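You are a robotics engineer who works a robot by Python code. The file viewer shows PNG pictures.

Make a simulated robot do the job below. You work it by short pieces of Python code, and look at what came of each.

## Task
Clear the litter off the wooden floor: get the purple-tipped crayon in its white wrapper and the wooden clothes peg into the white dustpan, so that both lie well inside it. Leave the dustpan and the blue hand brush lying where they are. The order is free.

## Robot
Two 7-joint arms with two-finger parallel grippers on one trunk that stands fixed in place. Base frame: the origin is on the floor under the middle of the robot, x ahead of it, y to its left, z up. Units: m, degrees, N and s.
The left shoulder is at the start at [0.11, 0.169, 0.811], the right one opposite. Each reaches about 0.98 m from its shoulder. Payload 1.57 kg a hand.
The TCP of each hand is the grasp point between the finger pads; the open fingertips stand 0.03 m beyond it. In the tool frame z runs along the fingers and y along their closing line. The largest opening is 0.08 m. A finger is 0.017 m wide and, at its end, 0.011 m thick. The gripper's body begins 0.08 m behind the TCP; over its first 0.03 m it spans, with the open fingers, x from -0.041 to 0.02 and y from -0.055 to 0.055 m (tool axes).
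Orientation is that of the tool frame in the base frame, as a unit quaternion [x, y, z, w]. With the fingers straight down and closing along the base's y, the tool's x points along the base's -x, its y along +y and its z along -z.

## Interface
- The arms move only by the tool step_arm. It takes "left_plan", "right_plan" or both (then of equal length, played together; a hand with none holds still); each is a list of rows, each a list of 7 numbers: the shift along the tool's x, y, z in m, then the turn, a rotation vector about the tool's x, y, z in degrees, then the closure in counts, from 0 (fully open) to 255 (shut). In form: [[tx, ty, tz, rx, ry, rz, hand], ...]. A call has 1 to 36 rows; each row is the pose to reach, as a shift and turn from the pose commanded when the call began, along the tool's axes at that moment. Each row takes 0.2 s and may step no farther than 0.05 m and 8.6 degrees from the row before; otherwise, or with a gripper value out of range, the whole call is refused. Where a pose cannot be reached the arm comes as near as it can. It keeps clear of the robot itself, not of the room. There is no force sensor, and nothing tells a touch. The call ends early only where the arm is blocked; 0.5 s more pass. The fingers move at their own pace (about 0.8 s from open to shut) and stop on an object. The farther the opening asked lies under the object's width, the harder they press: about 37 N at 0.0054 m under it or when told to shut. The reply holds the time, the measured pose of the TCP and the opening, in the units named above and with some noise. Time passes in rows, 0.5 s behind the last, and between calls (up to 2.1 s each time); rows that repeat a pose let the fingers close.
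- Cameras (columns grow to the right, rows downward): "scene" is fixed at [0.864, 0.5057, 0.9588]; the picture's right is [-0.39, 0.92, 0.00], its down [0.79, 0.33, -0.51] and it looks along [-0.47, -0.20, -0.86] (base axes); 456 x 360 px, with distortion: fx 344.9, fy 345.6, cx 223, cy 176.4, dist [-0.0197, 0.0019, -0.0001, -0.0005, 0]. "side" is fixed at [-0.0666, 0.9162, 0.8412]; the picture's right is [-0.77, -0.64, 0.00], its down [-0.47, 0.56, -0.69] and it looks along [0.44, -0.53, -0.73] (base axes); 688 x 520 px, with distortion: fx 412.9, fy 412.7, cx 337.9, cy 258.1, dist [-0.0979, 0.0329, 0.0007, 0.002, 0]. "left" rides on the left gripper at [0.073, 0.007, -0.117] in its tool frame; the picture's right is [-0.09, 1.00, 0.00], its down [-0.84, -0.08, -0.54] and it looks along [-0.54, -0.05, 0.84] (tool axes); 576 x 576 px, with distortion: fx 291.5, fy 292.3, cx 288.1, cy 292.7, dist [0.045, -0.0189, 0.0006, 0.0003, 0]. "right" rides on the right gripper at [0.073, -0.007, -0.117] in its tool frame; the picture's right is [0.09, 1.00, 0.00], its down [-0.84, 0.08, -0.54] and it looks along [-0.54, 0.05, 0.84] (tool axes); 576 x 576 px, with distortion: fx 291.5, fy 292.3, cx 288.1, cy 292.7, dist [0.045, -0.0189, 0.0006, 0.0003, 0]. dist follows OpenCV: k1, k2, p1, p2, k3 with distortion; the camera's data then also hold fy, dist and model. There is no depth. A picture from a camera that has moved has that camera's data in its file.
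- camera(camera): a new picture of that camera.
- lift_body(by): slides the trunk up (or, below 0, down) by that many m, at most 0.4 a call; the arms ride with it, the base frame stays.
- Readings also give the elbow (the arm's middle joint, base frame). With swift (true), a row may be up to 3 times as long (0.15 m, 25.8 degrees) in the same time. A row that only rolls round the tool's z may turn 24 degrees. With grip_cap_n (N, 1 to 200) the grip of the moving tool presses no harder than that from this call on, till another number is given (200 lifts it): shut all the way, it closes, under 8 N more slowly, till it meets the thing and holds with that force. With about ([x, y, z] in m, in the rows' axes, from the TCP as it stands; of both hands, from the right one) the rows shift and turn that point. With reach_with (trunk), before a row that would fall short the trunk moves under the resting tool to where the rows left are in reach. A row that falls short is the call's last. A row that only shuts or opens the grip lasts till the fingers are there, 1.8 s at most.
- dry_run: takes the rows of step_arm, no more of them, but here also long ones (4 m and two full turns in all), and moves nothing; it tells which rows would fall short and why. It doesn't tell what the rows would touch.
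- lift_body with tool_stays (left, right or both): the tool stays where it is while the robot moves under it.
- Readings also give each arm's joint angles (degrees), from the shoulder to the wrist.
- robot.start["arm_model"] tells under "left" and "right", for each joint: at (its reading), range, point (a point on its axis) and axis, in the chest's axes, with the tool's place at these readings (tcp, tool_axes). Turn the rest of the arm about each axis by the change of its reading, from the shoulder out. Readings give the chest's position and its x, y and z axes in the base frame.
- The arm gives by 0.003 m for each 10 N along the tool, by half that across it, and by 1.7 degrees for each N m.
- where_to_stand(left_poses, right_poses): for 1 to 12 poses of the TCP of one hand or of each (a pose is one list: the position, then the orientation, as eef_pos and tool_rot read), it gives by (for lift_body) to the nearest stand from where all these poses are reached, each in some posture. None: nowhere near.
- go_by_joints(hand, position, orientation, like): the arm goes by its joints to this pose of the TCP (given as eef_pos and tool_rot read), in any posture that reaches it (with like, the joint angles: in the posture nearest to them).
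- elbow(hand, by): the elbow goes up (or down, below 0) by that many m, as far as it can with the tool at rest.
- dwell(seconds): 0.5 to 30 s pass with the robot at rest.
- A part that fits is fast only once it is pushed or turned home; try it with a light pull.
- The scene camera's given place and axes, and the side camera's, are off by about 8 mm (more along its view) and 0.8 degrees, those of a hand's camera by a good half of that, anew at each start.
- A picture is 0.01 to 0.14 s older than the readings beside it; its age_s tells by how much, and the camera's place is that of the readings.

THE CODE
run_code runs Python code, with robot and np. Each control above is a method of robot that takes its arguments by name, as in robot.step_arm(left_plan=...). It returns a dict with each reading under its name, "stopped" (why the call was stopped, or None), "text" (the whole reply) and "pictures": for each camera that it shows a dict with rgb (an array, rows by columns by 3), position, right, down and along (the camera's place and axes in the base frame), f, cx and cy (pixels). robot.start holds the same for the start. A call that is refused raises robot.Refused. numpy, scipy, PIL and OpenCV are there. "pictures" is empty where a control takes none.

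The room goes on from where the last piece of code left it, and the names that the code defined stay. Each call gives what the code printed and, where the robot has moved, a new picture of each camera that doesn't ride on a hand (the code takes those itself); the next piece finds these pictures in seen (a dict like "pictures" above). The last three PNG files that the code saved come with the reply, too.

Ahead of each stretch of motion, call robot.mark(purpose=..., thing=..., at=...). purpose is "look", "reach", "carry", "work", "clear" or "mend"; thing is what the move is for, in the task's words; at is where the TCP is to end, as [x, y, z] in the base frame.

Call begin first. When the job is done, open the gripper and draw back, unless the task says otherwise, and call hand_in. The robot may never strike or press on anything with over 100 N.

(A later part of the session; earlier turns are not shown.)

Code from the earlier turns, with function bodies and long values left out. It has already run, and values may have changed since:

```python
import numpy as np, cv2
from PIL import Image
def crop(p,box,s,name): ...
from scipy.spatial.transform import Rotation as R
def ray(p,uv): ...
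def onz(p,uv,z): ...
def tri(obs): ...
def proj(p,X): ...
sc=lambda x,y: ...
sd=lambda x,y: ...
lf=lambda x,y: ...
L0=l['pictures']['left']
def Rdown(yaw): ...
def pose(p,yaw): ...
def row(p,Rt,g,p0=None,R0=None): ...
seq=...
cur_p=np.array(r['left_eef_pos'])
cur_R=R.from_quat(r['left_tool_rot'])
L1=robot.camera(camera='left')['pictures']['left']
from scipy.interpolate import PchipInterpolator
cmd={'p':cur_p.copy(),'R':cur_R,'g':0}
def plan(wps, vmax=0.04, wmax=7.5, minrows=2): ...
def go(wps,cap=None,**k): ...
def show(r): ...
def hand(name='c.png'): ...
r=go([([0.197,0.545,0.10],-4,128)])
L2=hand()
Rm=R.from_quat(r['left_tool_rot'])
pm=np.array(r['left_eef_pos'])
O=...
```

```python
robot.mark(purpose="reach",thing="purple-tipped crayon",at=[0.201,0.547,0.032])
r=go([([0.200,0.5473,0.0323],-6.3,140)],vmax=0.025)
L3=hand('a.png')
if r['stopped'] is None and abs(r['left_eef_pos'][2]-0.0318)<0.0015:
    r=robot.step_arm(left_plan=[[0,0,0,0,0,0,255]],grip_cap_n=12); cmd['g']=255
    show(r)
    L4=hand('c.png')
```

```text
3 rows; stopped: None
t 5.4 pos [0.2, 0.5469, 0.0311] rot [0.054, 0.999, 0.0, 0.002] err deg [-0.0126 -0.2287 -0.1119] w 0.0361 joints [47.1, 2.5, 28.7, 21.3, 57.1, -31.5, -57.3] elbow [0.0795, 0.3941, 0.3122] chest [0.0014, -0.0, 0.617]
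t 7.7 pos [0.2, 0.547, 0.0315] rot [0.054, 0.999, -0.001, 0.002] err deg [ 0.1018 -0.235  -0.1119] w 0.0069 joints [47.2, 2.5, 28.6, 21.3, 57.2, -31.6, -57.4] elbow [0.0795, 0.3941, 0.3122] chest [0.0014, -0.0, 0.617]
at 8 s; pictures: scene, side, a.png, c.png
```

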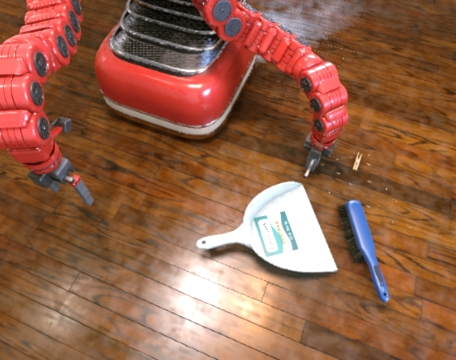

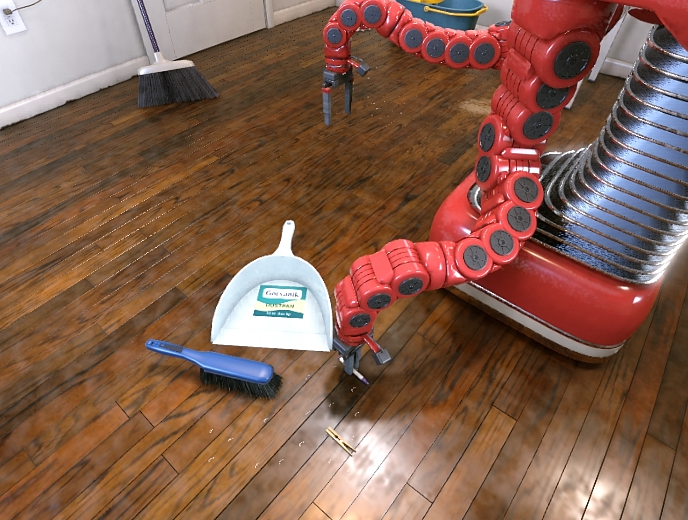

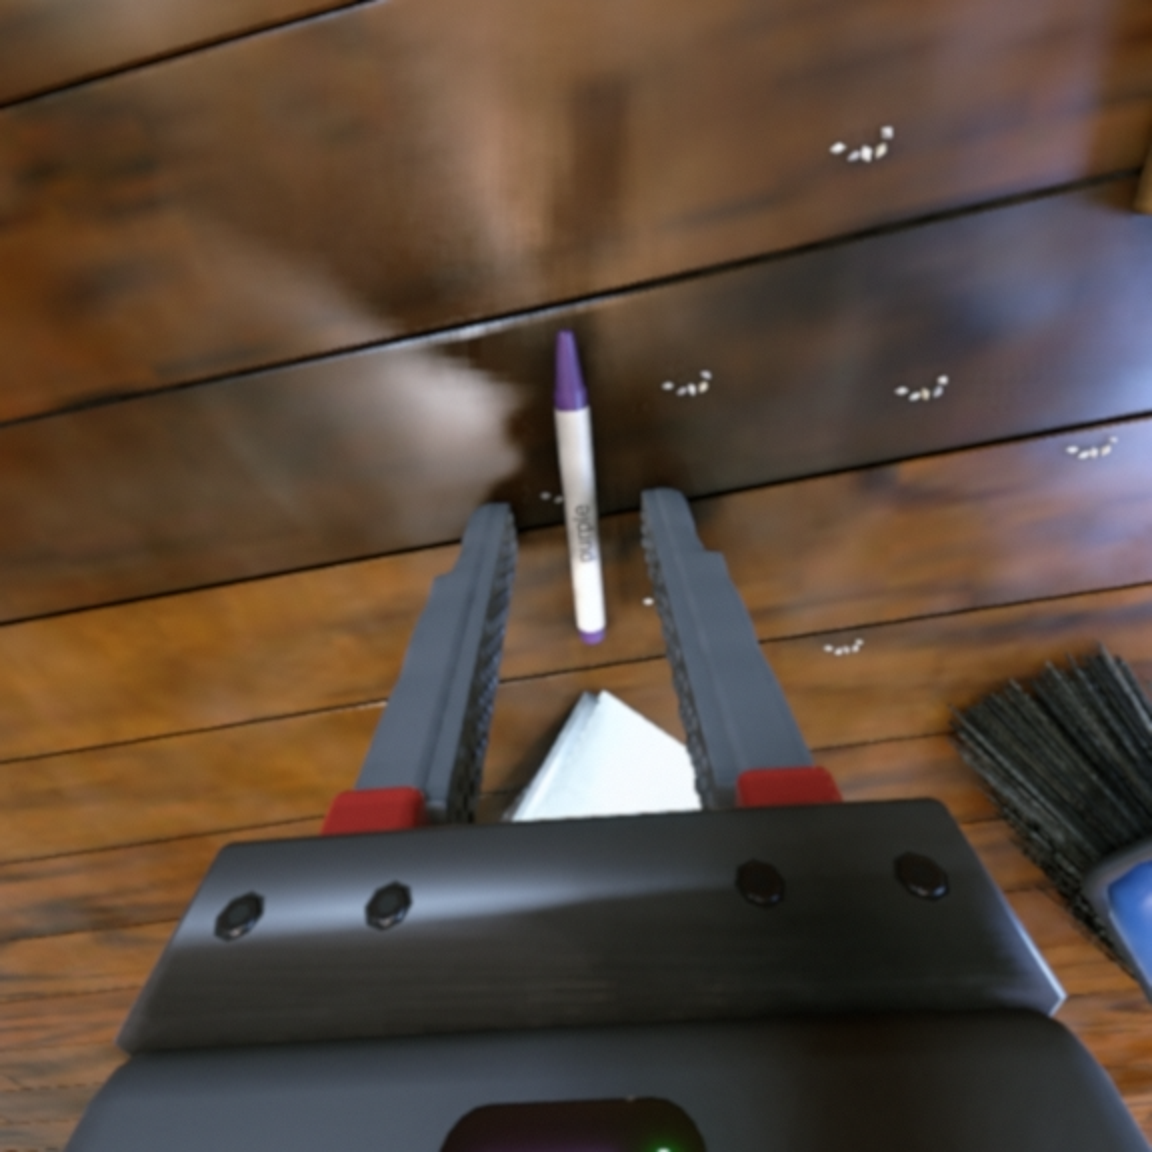

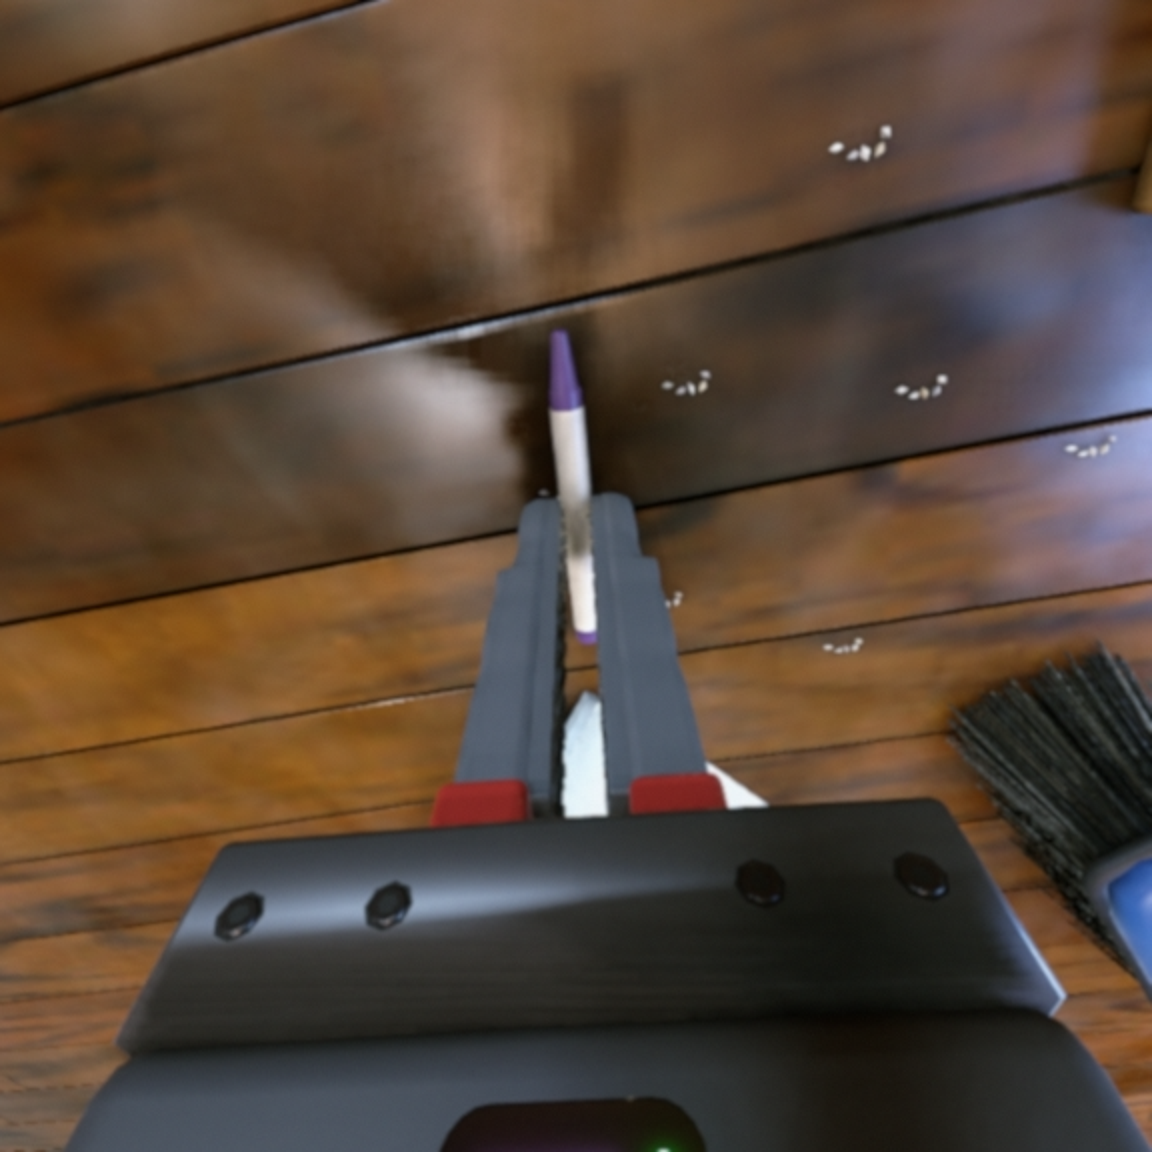

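```python
lipm=np.array([0.3825,0.621]);U=np.array([0.8125,0.583]);Vv=np.array([0.583,-0.8125])
def pan(d,l,z): return list(lipm+d*Vv+l*U)+[z]
robot.mark(purpose="carry",thing="purple-tipped crayon",at=pan(0.135,-0.025,0.037))
wps=[([0.203,0.547,0.075],-7,255),([0.25,0.545,0.125],-15,255),([0.37,0.525,0.13],-44,255),(pan(0.135,-0.025,0.075),-54.3,255)]
rows,Q=plan(wps); print(Q)
d=robot.dry_run(left_plan=rows)['text'];print(d)
if 'every row' in d:
    r=go(wps); L5=hand()
```

```text
[[  0.2      0.5473   0.0323   0.       0.       0.     255.    ]
 [  0.2004   0.5473   0.0485   0.       0.       0.1066 255.    ]
 [  0.2025   0.547    0.0711   0.       0.       0.582  255.    ]
 [  0.2144   0.5465   0.0985   0.       0.       2.6097 255.    ]
 [  0.2432   0.5454   0.1231   0.       0.       7.4422 255.    ]
 [  0.2716   0.5431   0.1268   0.       0.      13.4757 255.    ]
 [  0.3023   0.5389   0.1286   0.       0.      21.4353 255.    ]
 [  0.3336   0.5332   0.1296   0.       0.      29.6931 255.    ]
 [  0.3634   0.5266   0.13     0.       0.      36.4581 255.    ]
 [  0.3898   0.5191   0.124    0.       0.      41.049  255.    ]
 [  0.4122   0.5102   0.106    0.       0.      44.4371 255.    ]
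 [  0.4296   0.5022   0.0875   0.       0.      46.7122 255.    ]
 [  0.4409   0.4967   0.075    0.       0.      48.     255.    ]]
every row is in reach
12 rows; stopped: None
t 11.5 pos [0.4416, 0.498, 0.0781] rot [0.454, 0.891, -0.001, 0.001] err deg [ 0.0497 -0.1543 -0.2987] w 0.0069 joints [12.6, 8.8, 26.7, 16.6, 47.3, -33.7, -85.9] elbow [0.2793, 0.3966, 0.3428] chest [0.0018, -0.0001, 0.6165]
at 12 s; pictures: scene, side, c.png
```

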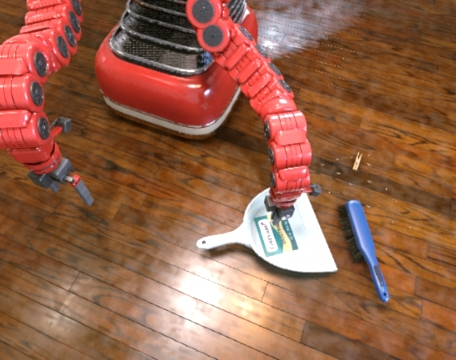

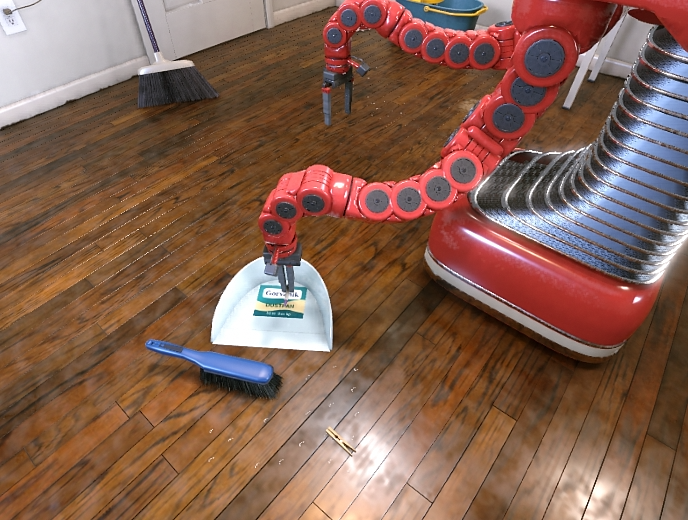

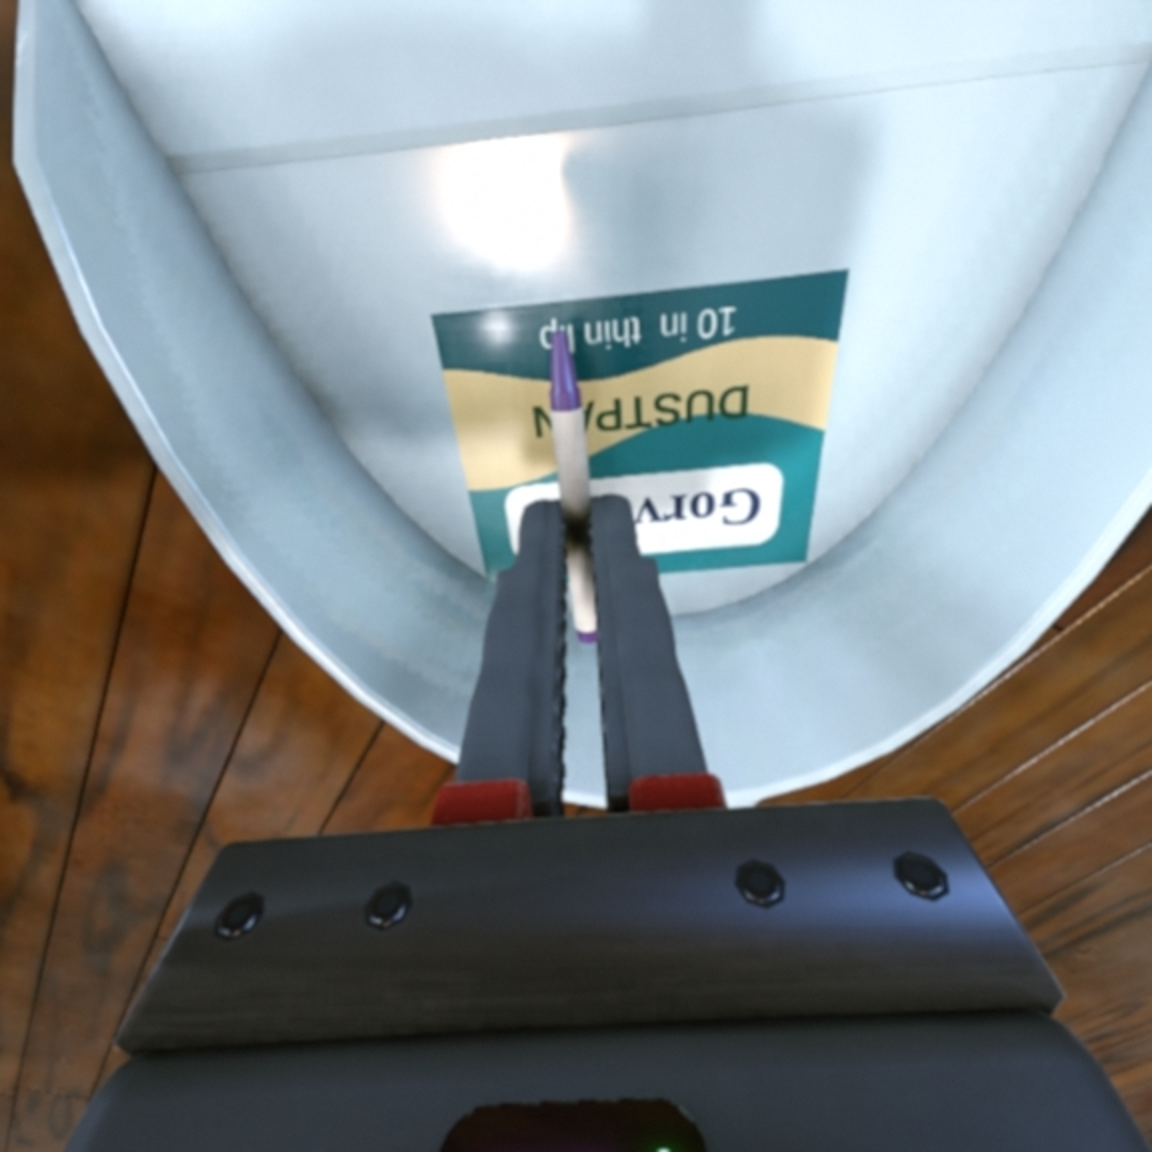

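```python
L6=hand(); print(L5['position'],L6['position'])
print(tri([(L0,lf(668,392)),(L1,lf(699,447)),(L2,lf(578,769)),(L6,lf(432,315))]))
print(tri([(L0,lf(664,586)),(L1,lf(683,676)),(L6,lf(806,561))]))
print(tri([(L0,lf(565,484)),(L1,lf(564,555)),(L6,lf(486,582))]))
for uv in [(432,315),(848,269),(806,561),(680,614),(180,172),(1140,60)]:
    x=onz(L6,lf(*uv),0.0); print(x,(x[:2]-lipm)@Vv,(x[:2]-lipm)@U)
print(tri([(L2,lf(666,347)),(L3,lf(688,384))]),tri([(L2,lf(833,357)),(L3,lf(922,389))]),tri([(L0,lf(862,160)),(L3,lf(843,647))]))
```

```text
[0.404  0.5613 0.1927] [0.404  0.5613 0.1927]
(array([ 0.3807,  0.5148, -0.0004]), [0.0006, 0.0012, 0.0004, 0.0003])
(array([0.5349, 0.5088, 0.0027]), [0.0007, 0.0006, 0.0003])
(array([0.4366, 0.439 , 0.0038]), [0.0019, 0.0009, 0.0011])
[0.3809 0.5147 0.    ] 0.08541773946291353 -0.06322449558277718
[0.4796 0.5867 0.    ] 0.08442065752512118 0.05887890551861795
[0.5371 0.5079 0.    ] 0.18203386693677476 0.059663964542870325
[0.5107 0.4633 0.    ] 0.20285582333682353 0.01227085170658194
[0.3104 0.5124 0.    ] 0.0462293468309774 -0.12190765309442977
[0.5082 0.6561 0.    ] 0.04479823277287675 0.12259061034119406
(array([0.167 , 0.5793, 0.0139]), [0.001, 0.001]) (array([0.1802, 0.6329, 0.0105]), [0.0003, 0.0003]) (array([ 0.2663,  0.6233, -0.0029]), [0.001, 0.001])
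at 12 s; pictures: c.png
```

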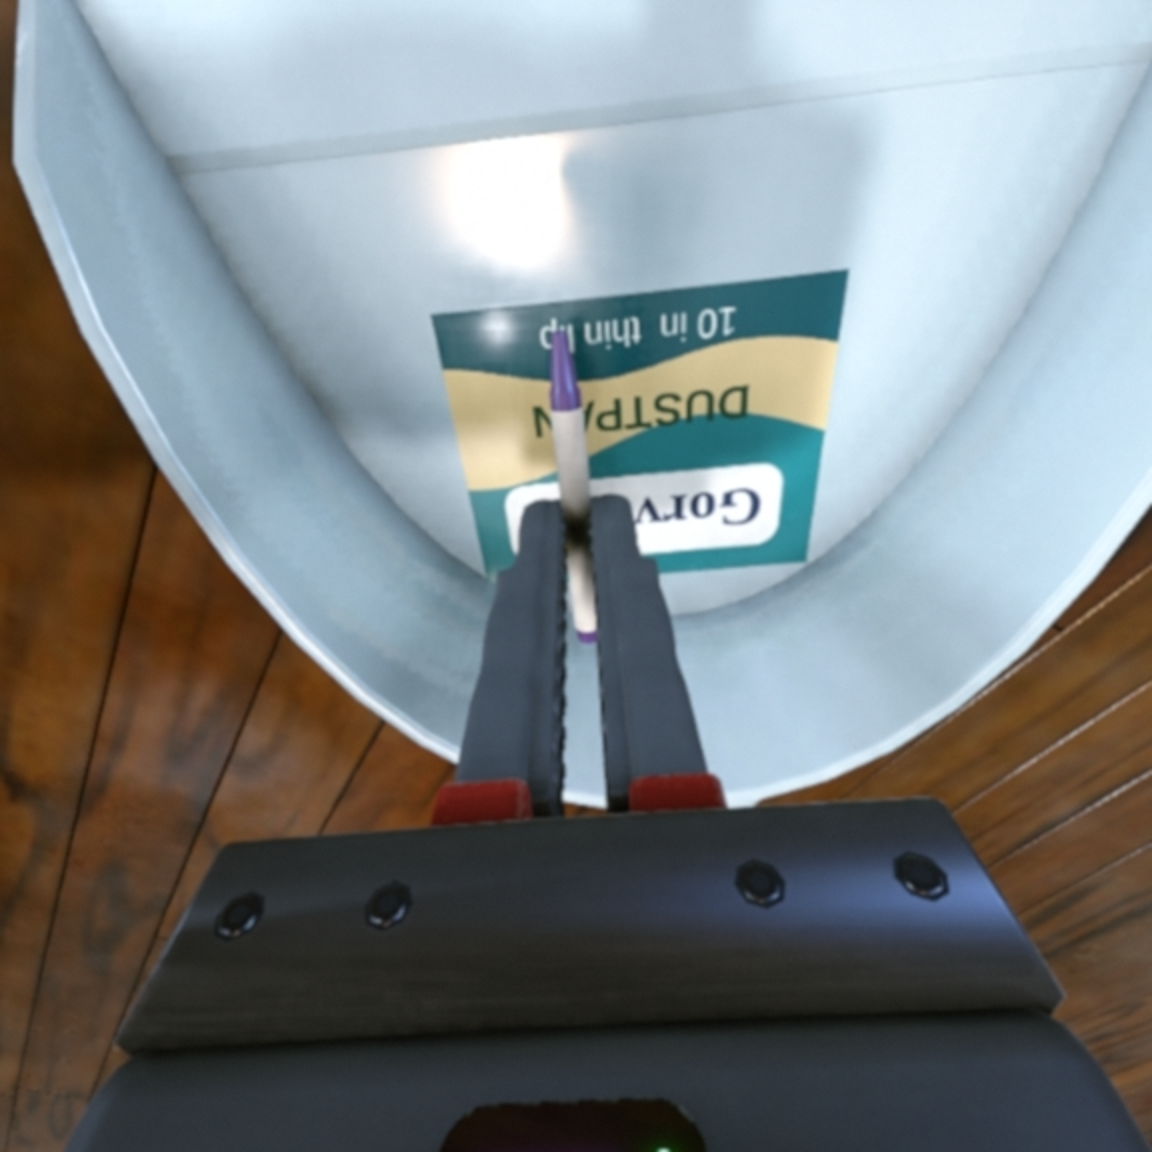

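```python
r=go([(pan(0.135,-0.025,0.036),-54.3,255)],vmax=0.018)
robot.mark(purpose="clear",thing="purple-tipped crayon",at=pan(0.135,-0.025,0.036))
if r['stopped'] is None:
    r=robot.step_arm(left_plan=[[0,0,0,0,0,0,150]]); cmd['g']=150; show(r)
L7=hand()
```

```text
3 rows; stopped: None
t 12.6 pos [0.4414, 0.4985, 0.038] rot [0.454, 0.891, -0.002, 0.001] err deg [ 0.1516 -0.2065 -0.2987] w 0.0069 joints [9.9, 9.1, 25.0, 13.8, 43.2, -31.0, -89.9] elbow [0.284, 0.3895, 0.3268] chest [0.0018, -0.0, 0.6165]
t 13.4 pos [0.4414, 0.4985, 0.0381] rot [0.455, 0.891, 0.0, 0.003] err deg [-0.1568 -0.3058 -0.1966] w 0.033 joints [10.1, 9.0, 25.1, 14.0, 43.5, -31.0, -89.7] elbow [0.2829, 0.3835, 0.3255] chest [0.0018, -0.0001, 0.6165]
at 13 s; pictures: scene, side, c.png
```

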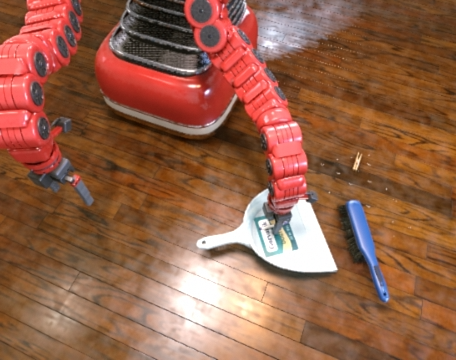

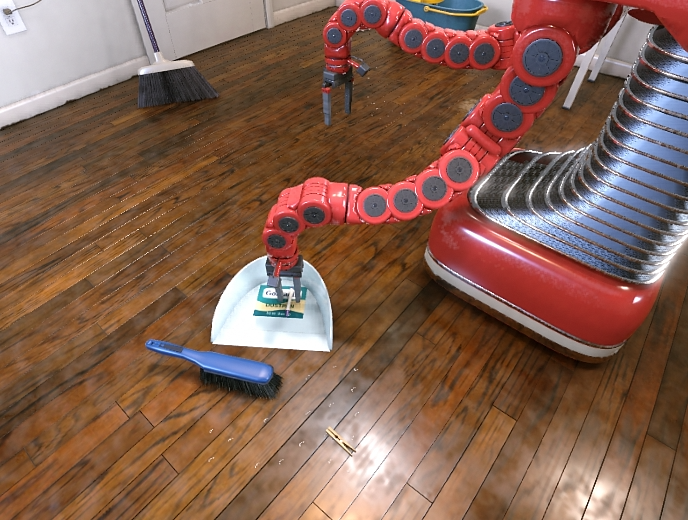

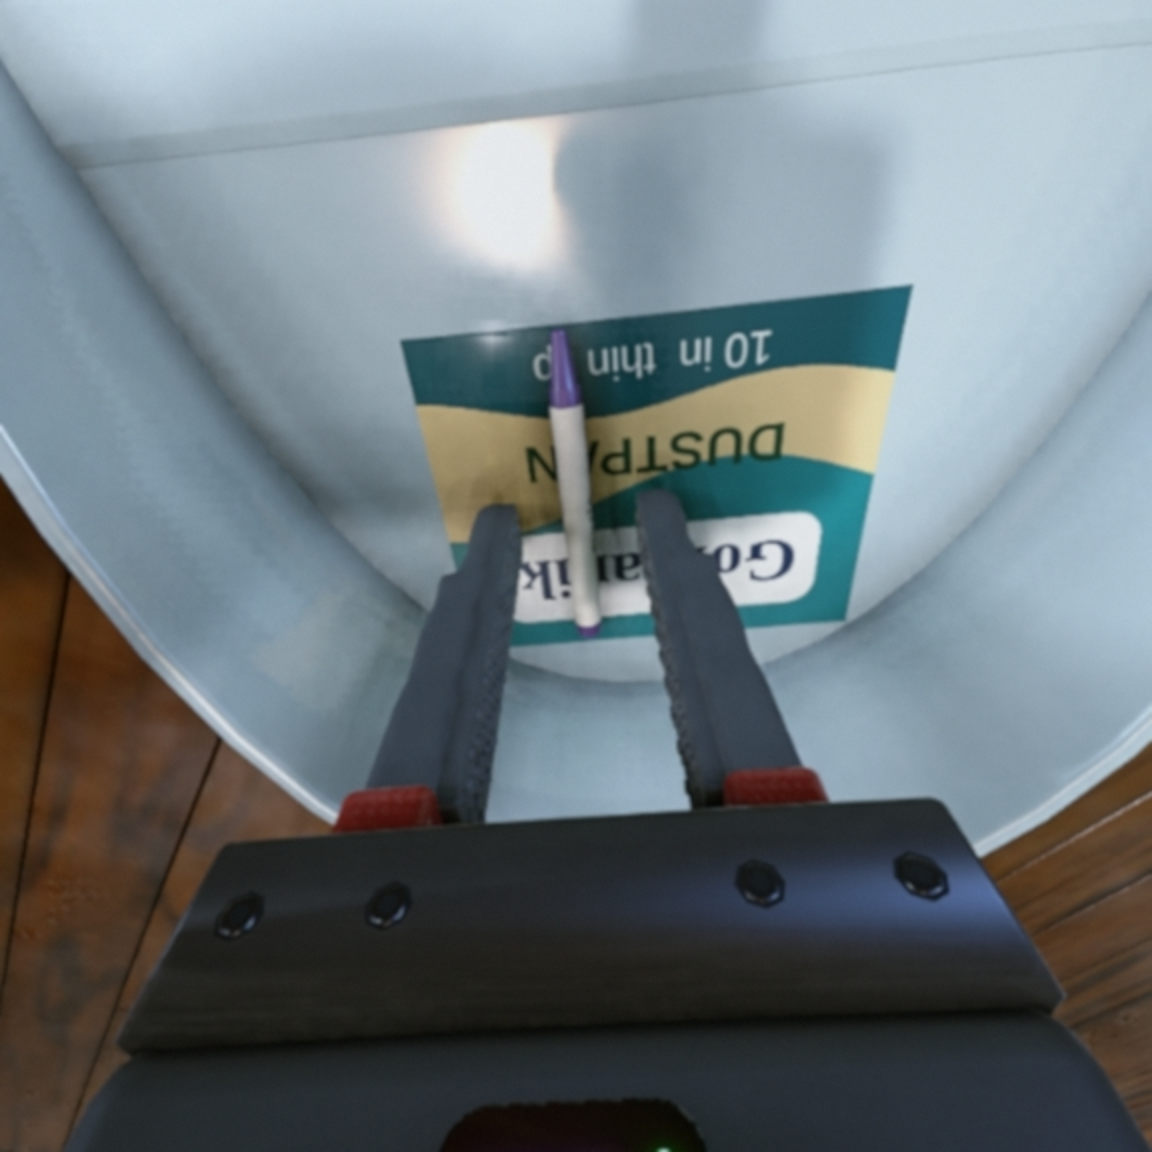

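```python
robot.mark(purpose="reach",thing="wooden clothes peg",at=[0.12,0.685,0.032])
wps=[(pan(0.132,-0.025,0.08),-53,150),([0.385,0.535,0.125],-44,140),([0.21,0.635,0.12],-17,128),([0.12,0.685,0.08],-4,128)]
rows,Q=plan(wps); print(Q)
d=robot.dry_run(left_plan=rows)['text'];print(d)
if 'every row' in d:
    r=go(wps); L8=hand()
```

```text
[[  0.4409   0.4967   0.036    0.       0.       0.     150.    ]
 [  0.4406   0.4972   0.0544   0.       0.      -0.2378 150.    ]
 [  0.4393   0.4989   0.078    0.       0.      -1.1828 150.    ]
 [  0.4267   0.5081   0.1026   0.       0.      -3.7767 147.4798]
 [  0.3951   0.5286   0.1233   0.       0.      -8.7084 141.4111]
 [  0.3623   0.5489   0.1249   0.       0.     -13.9348 137.5249]
 [  0.3251   0.5705   0.1244   0.       0.     -19.7811 133.9322]
 [  0.2853   0.593    0.1234   0.       0.     -25.9334 130.828 ]
 [  0.246    0.6149   0.1219   0.       0.     -31.9101 128.7352]
 [  0.2102   0.6349   0.12     0.       0.     -37.2664 128.    ]
 [  0.1793   0.6522   0.1127   0.       0.     -41.8215 128.    ]
 [  0.1533   0.6667   0.1      0.       0.     -45.5797 128.    ]
 [  0.1332   0.6778   0.088    0.       0.     -48.4431 128.    ]
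 [  0.12     0.685    0.08     0.       0.     -50.3    128.    ]]
every row is in reach
13 rows; stopped: None
t 16.7 pos [0.1192, 0.6864, 0.0808] rot [0.033, 0.999, -0.002, 0.002] err deg [ 0.2211 -0.2371 -0.2161] w 0.0395 joints [46.7, 16.3, 27.1, 6.2, 32.6, -29.5, -98.0] elbow [0.1324, 0.4954, 0.3818] chest [0.002, 0.0018, 0.6137]
at 17 s; pictures: scene, side, c.png
```

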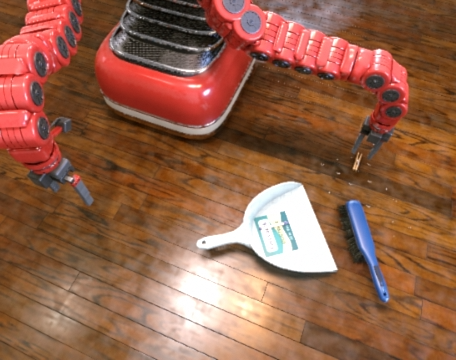

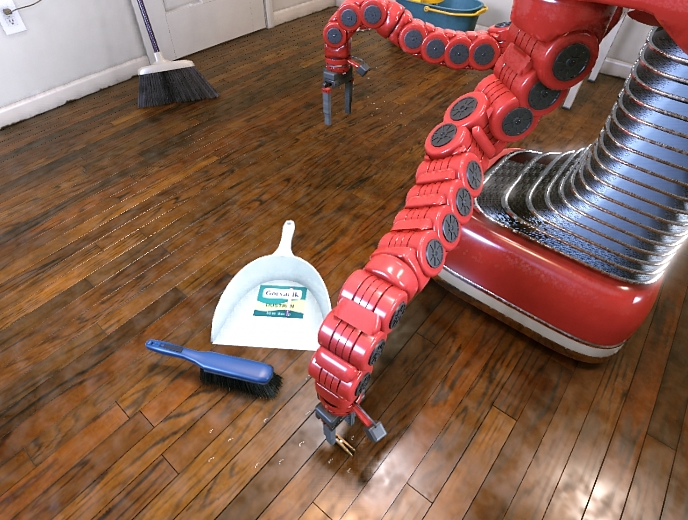

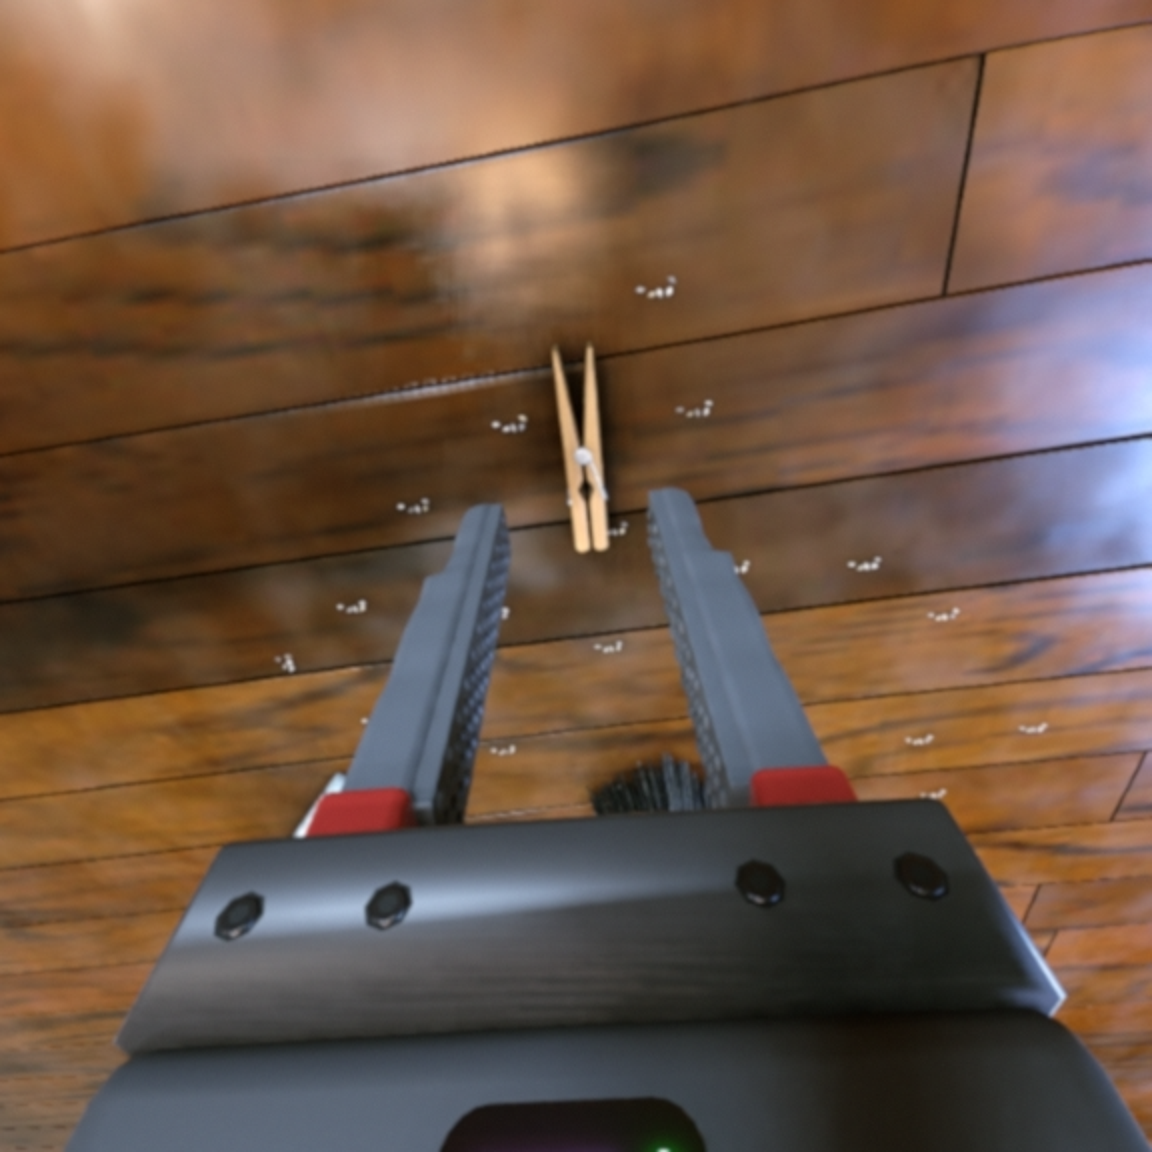

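```python
print(tri([(L2,lf(1048,76)),(L8,lf(584,456))]))
print(tri([(L2,lf(1008,236)),(L8,lf(592,550))]))
for uv in [(584,456),(592,550),(555,348),(590,345),(565,456),(603,454)]:
    print(uv,onz(L8,lf(*uv),0.007))
print(L8['position'])
print(robot.dry_run(left_plan=plan([([0.121,0.686,0.032],-4,128)],vmax=0.02)[0])['text'])
```

```text
(array([0.1188, 0.6875, 0.0038]), [0.0009, 0.0009])
(array([0.1561, 0.685 , 0.0041]), [0.0007, 0.0007])
(584, 456) [0.1184 0.6881 0.007 ]
(592, 550) [0.1551 0.6855 0.007 ]
(555, 348) [0.0831 0.6846 0.007 ]
(590, 345) [0.0839 0.6953 0.007 ]
(565, 456) [0.1174 0.6818 0.007 ]
(603, 454) [0.1188 0.6946 0.007 ]
[0.0476 0.6979 0.198 ]
every row is in reach
at 17 s; pictures: scene, side
```

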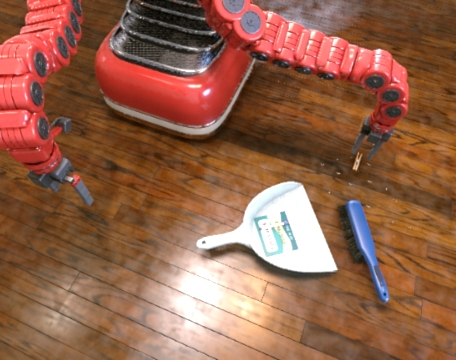

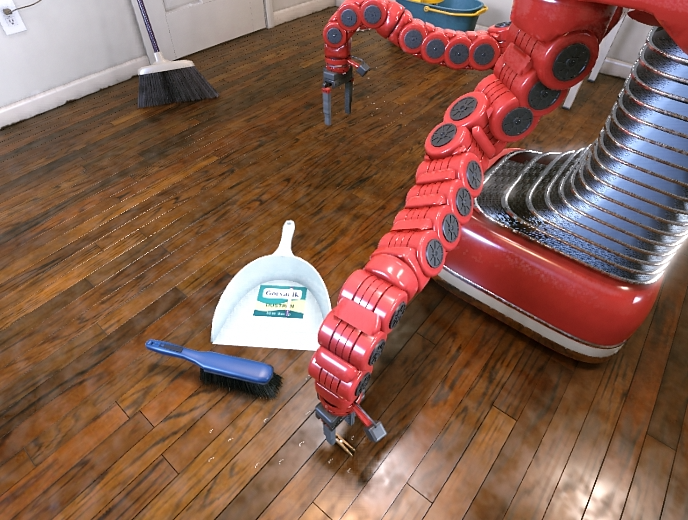

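```python
r=go([([0.122,0.686,0.032],-3.8,135)],vmax=0.02)
if r['stopped'] is None and abs(r['left_eef_pos'][2]-0.032)<0.002:
    r=robot.step_arm(left_plan=[[0,0,0,0,0,0,255]],grip_cap_n=12); cmd['g']=255
    show(r)
L9=hand('c.png')
```

```text
3 rows; stopped: None
t 18.5 pos [0.1221, 0.686, 0.0316] rot [0.033, 0.999, 0.0, 0.001] err deg [-0.0038 -0.1146 -0.0161] w 0.0395 joints [55.1, 18.3, 20.4, 3.2, 23.3, -25.3, -100.2] elbow [0.1409, 0.5115, 0.3639] chest [0.002, 0.0019, 0.6137]
t 21.1 pos [0.1224, 0.6858, 0.0318] rot [0.033, 0.999, -0.001, 0.002] err deg [ 0.107  -0.233  -0.0161] w 0.0114 joints [55.3, 18.3, 20.3, 3.2, 23.2, -25.3, -100.3] elbow [0.1403, 0.5081, 0.3645] chest [0.0019, 0.0018, 0.6138]
at 21 s; pictures: scene, side, c.png
```

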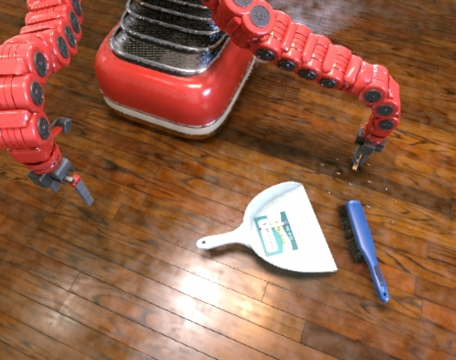

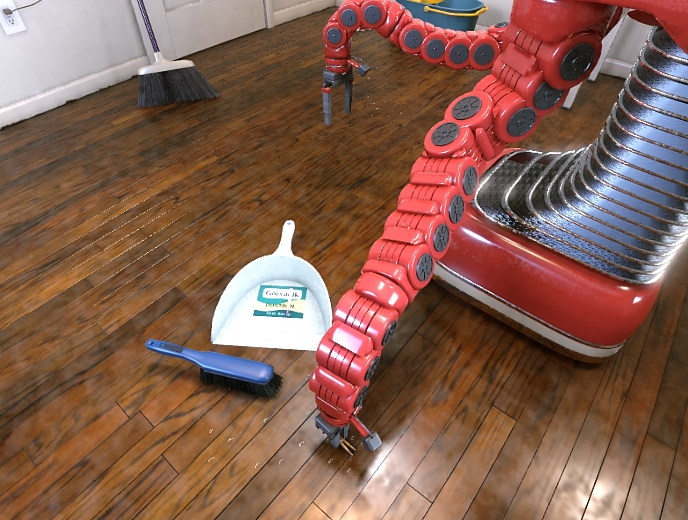

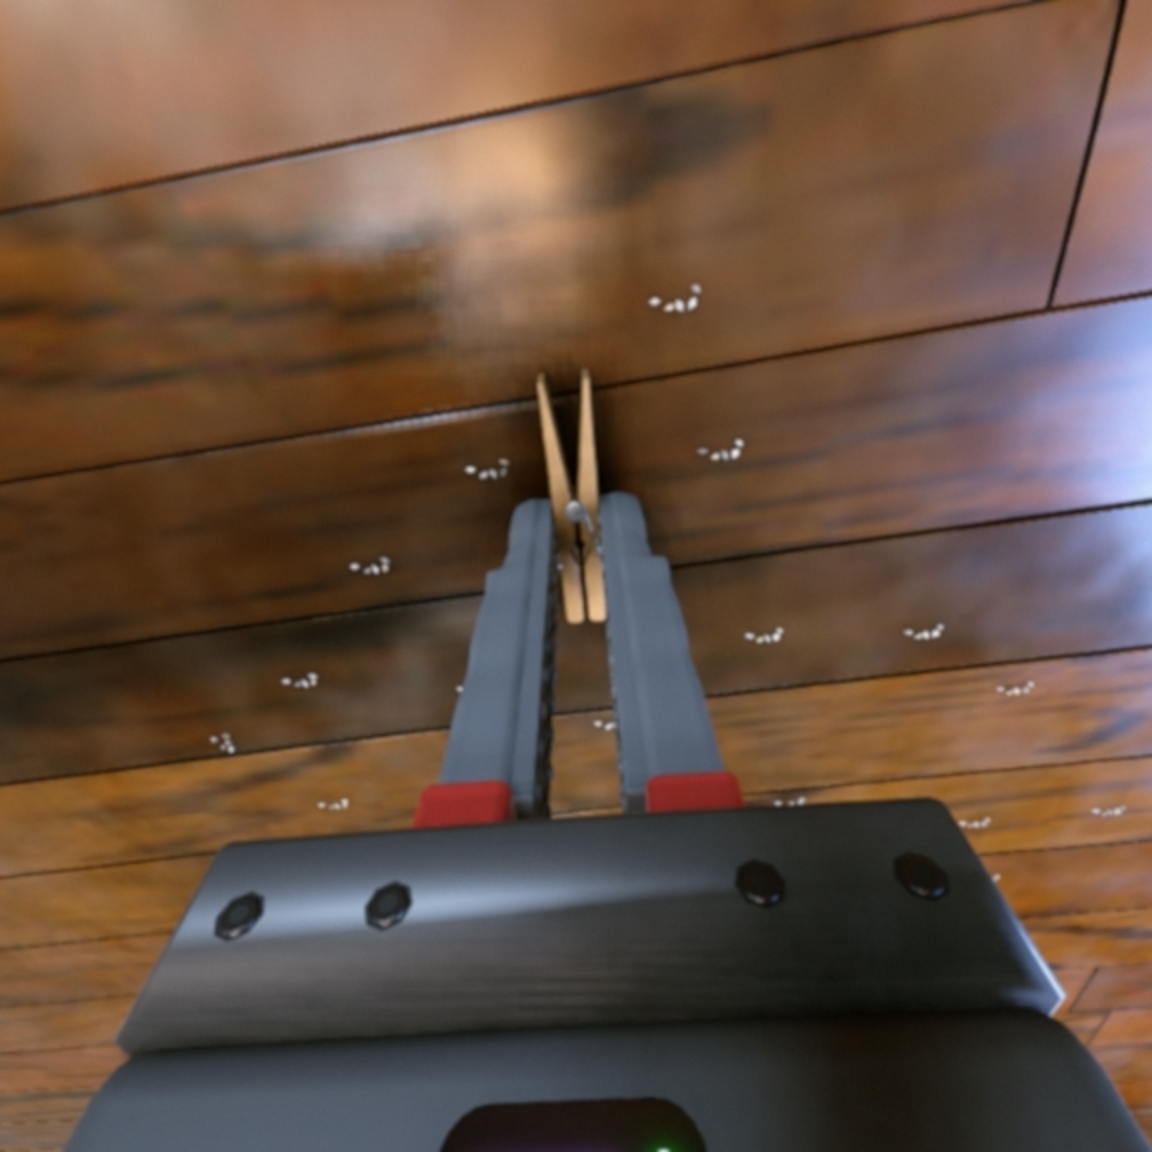

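```python
tgt=pan(0.137,0.022,0.035)
robot.mark(purpose="carry",thing="wooden clothes peg",at=tgt)
wps=[([0.126,0.684,0.072],-5,255),([0.19,0.655,0.118],-14,255),([0.40,0.565,0.118],-46,255),(pan(0.133,0.022,0.072),-54,255),(tgt,-54.3,255)]
rows,Q=plan(wps,vmax=0.036); print(Q)
d=robot.dry_run(left_plan=rows)['text'];print(d)
if 'every row' in d:
    r=go(wps,vmax=0.036); L10=hand()
```

```text
[[  0.122    0.686    0.032    0.       0.       0.     255.    ]
 [  0.1226   0.6857   0.0479   0.       0.       0.2305 255.    ]
 [  0.1252   0.6844   0.0679   0.       0.       0.974  255.    ]
 [  0.1347   0.6799   0.0879   0.       0.       2.6656 255.    ]
 [  0.1605   0.6682   0.1086   0.       0.       6.1641 255.    ]
 [  0.1924   0.654    0.118    0.       0.      10.5425 255.    ]
 [  0.2249   0.6399   0.118    0.       0.      15.5165 255.    ]
 [  0.2614   0.6246   0.118    0.       0.      21.3953 255.    ]
 [  0.3      0.6086   0.118    0.       0.      27.6648 255.    ]
 [  0.3386   0.5923   0.118    0.       0.      33.7268 255.    ]
 [  0.375    0.5765   0.118    0.       0.      39.0023 255.    ]
 [  0.4078   0.5613   0.1175   0.       0.      43.0897 255.    ]
 [  0.4424   0.5449   0.1063   0.       0.      46.702  255.    ]
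 [  0.4685   0.5317   0.0882   0.       0.      49.2592 255.    ]
 [  0.4781   0.5255   0.0705   0.       0.      50.2284 255.    ]
 [  0.4798   0.5232   0.051    0.       0.      50.4457 255.    ]
 [  0.4802   0.5225   0.035    0.       0.      50.5    255.    ]]
every row is in reach
16 rows; stopped: None
t 25.0 pos [0.481, 0.5232, 0.0351] rot [0.454, 0.891, 0.0, 0.002] err deg [-0.1046 -0.2039 -0.2987] w 0.0 joints [15.8, 15.2, 18.0, 8.5, 24.6, -28.6, -99.1] elbow [0.3456, 0.3898, 0.3392] chest [0.0019, 0.0017, 0.6148]
at 25 s; pictures: scene, side, c.png
```

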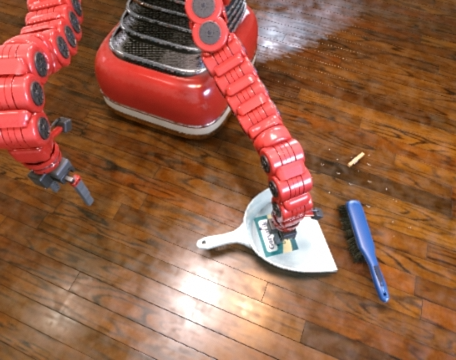

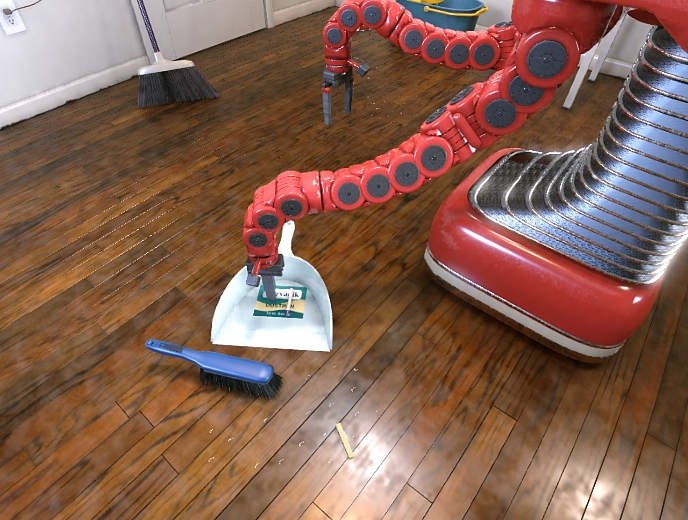

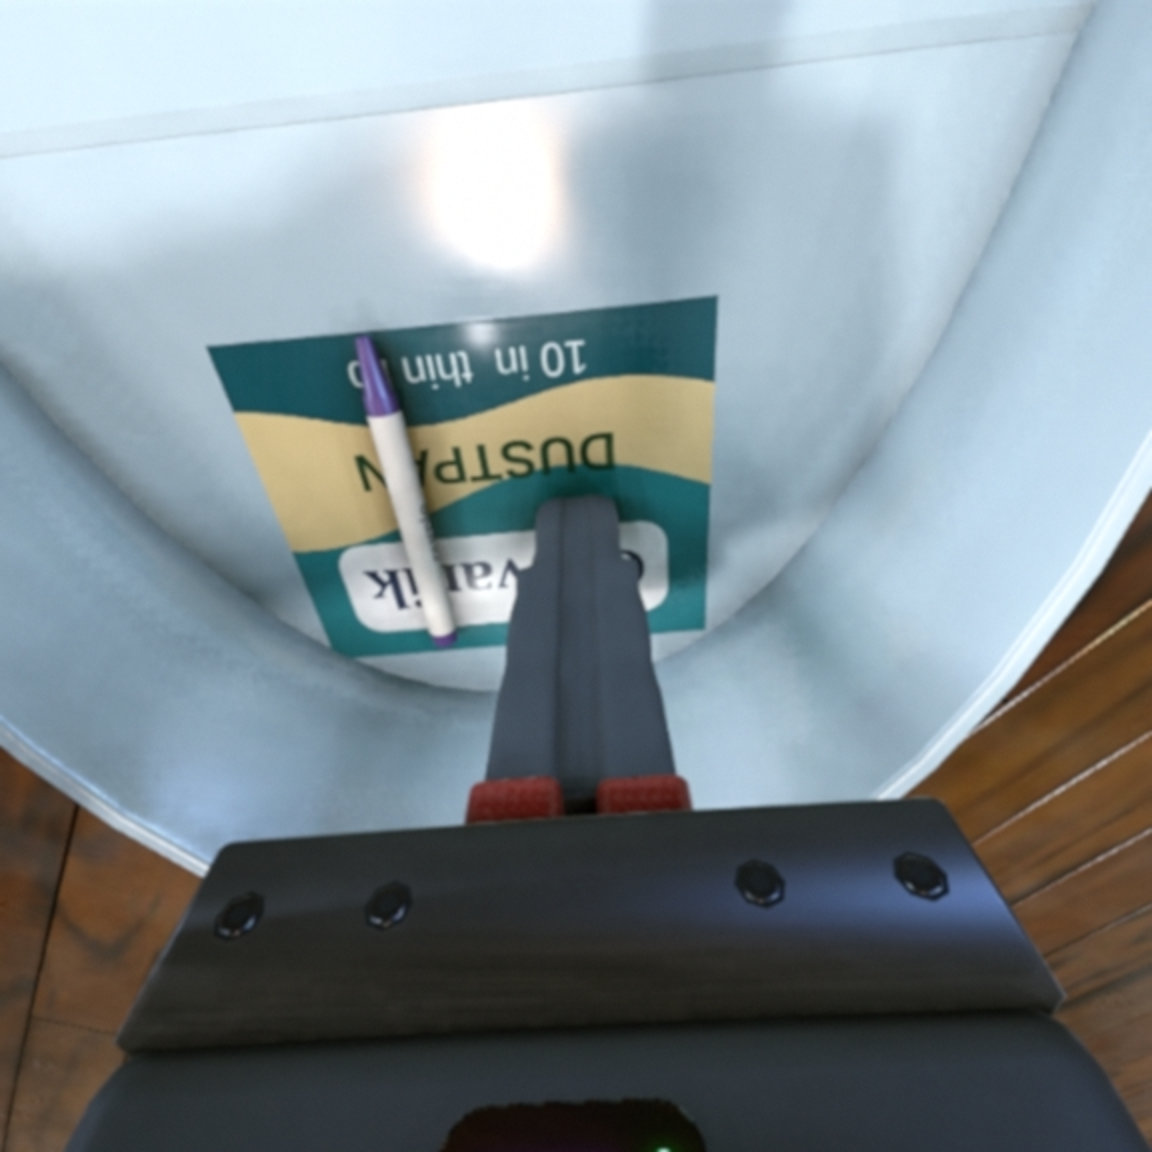

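```python
crop(seen['scene'],(330,135,390,185),14,'a.png')
crop(seen['side'],(310,405,380,475),12,'b.png')
crop(L9,(230,170,350,330),7,'c.png')
```

```text
at 25 s; pictures: a.png, b.png, c.png
```

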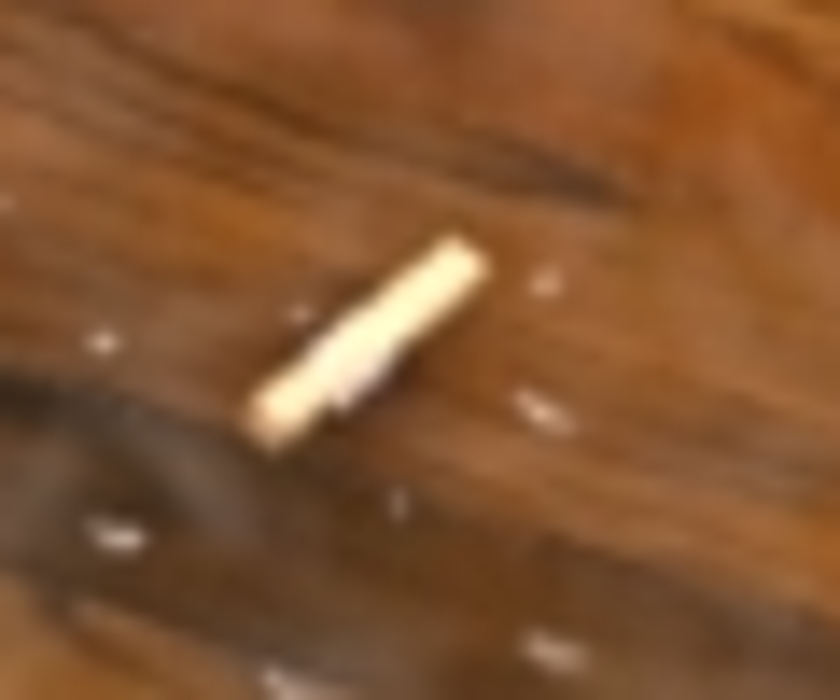

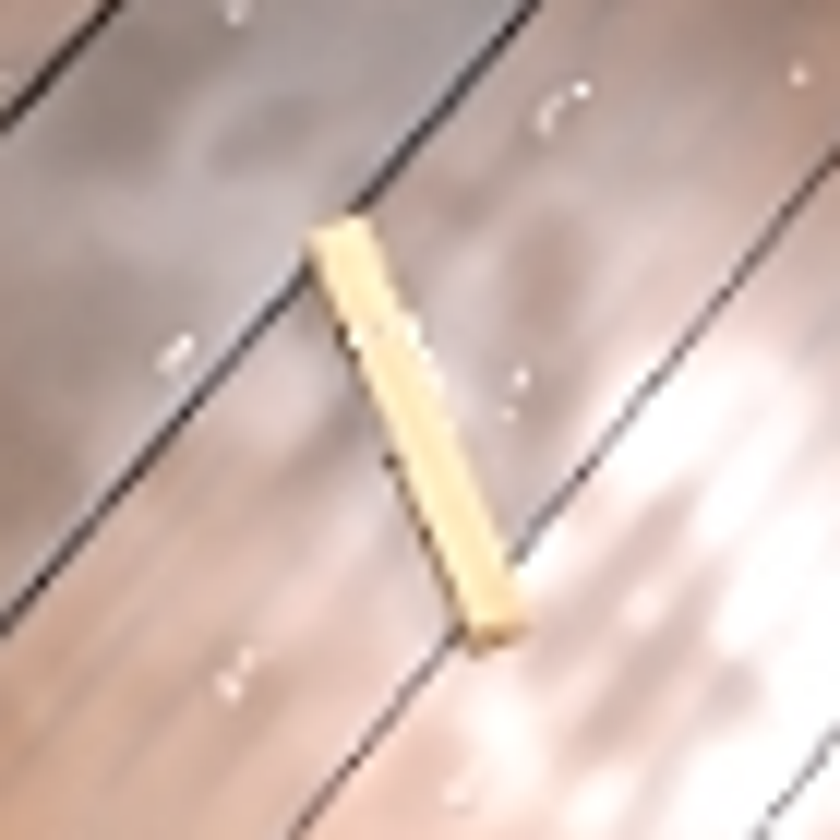

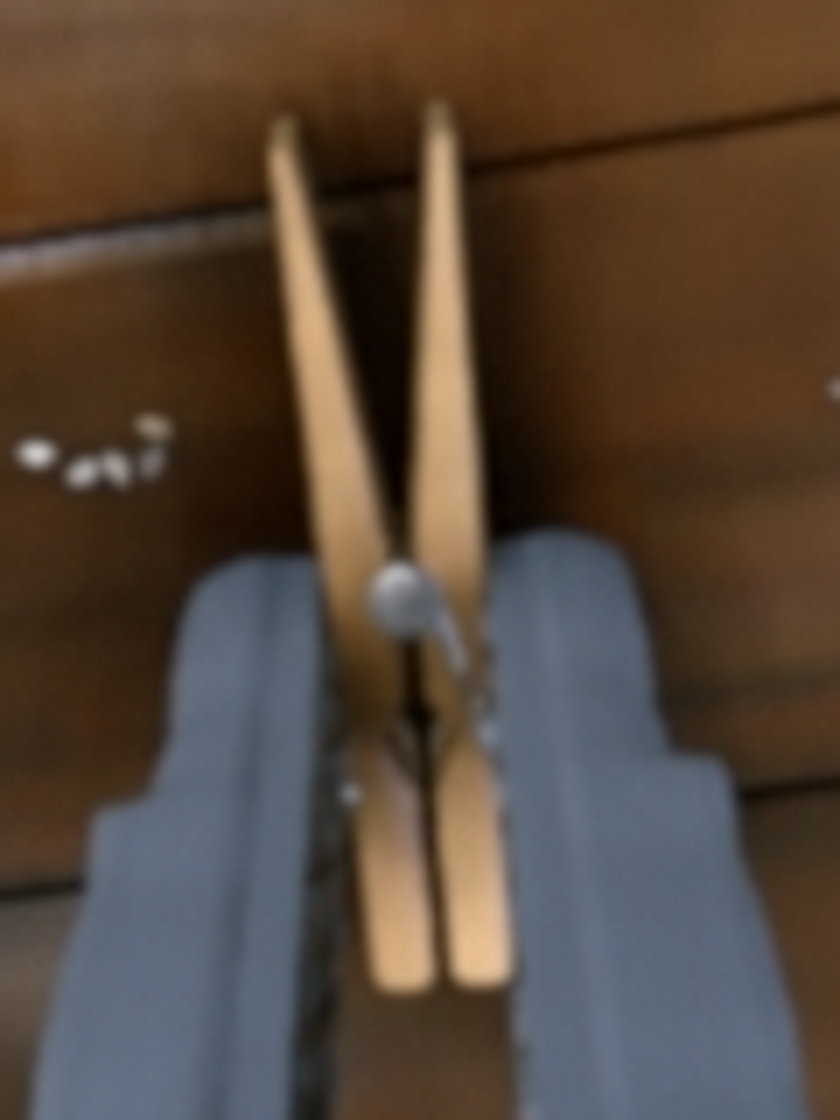

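```python
s2=lambda x,y:(330+(x+.5)/14-.5,135+(y+.5)/14-.5)
d2=lambda x,y:(310+(x+.5)/12-.5,405+(y+.5)/12-.5)
off=np.array([0.1555,0.6845,0.008])-np.array([0.1511,0.68,-0.003])
a=tri([(seen['scene'],s2(268,415)),(seen['side'],d2(340,232))]);b=tri([(seen['scene'],s2(468,255)),(seen['side'],d2(495,622))])
print(a,b); A=a[0]+off;B=b[0]+off;print(A,B,(A+B)/2,np.degrees(np.arctan2(*(A-B)[1::-1])),np.linalg.norm(A-B))
```

```text
(array([ 0.1398,  0.6582, -0.002 ]), [0.0079, 0.0079]) (array([0.078 , 0.6928, 0.001 ]), [0.0082, 0.0082])
[0.1442 0.6627 0.009 ] [0.0824 0.6973 0.012 ] [0.1133 0.68   0.0105] -29.197476497009966 0.070927662331225
at 25 s; pictures: none, as the robot has not moved
```

```python
robot.mark(purpose="mend",thing="wooden clothes peg",at=[0.114,0.680,0.031])
wps=[(pan(0.133,0.022,0.078),-54,235),([0.41,0.56,0.12],-49,190),([0.20,0.645,0.115],-35,128),([0.114,0.680,0.075],-29,128)]
rows,Q=plan(wps)
d=robot.dry_run(left_plan=rows)['text'];print(d)
if 'every row' in d:
    r=go(wps); L11=hand(); crop(L11,(230,150,350,310),7,'a.png')
```

```text
every row is in reach
13 rows; stopped: None
t 28.4 pos [0.1137, 0.68, 0.0745] rot [0.25, 0.968, 0.0, 0.004] err deg [-0.1148 -0.4439 -0.0379] w 0.0401 joints [47.7, 15.1, 27.2, 7.4, 35.5, -30.0, -121.8] elbow [0.1238, 0.4901, 0.3706] chest [0.001, 0.0007, 0.6135]
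at 28 s; pictures: scene, side, c.png, a.png
```

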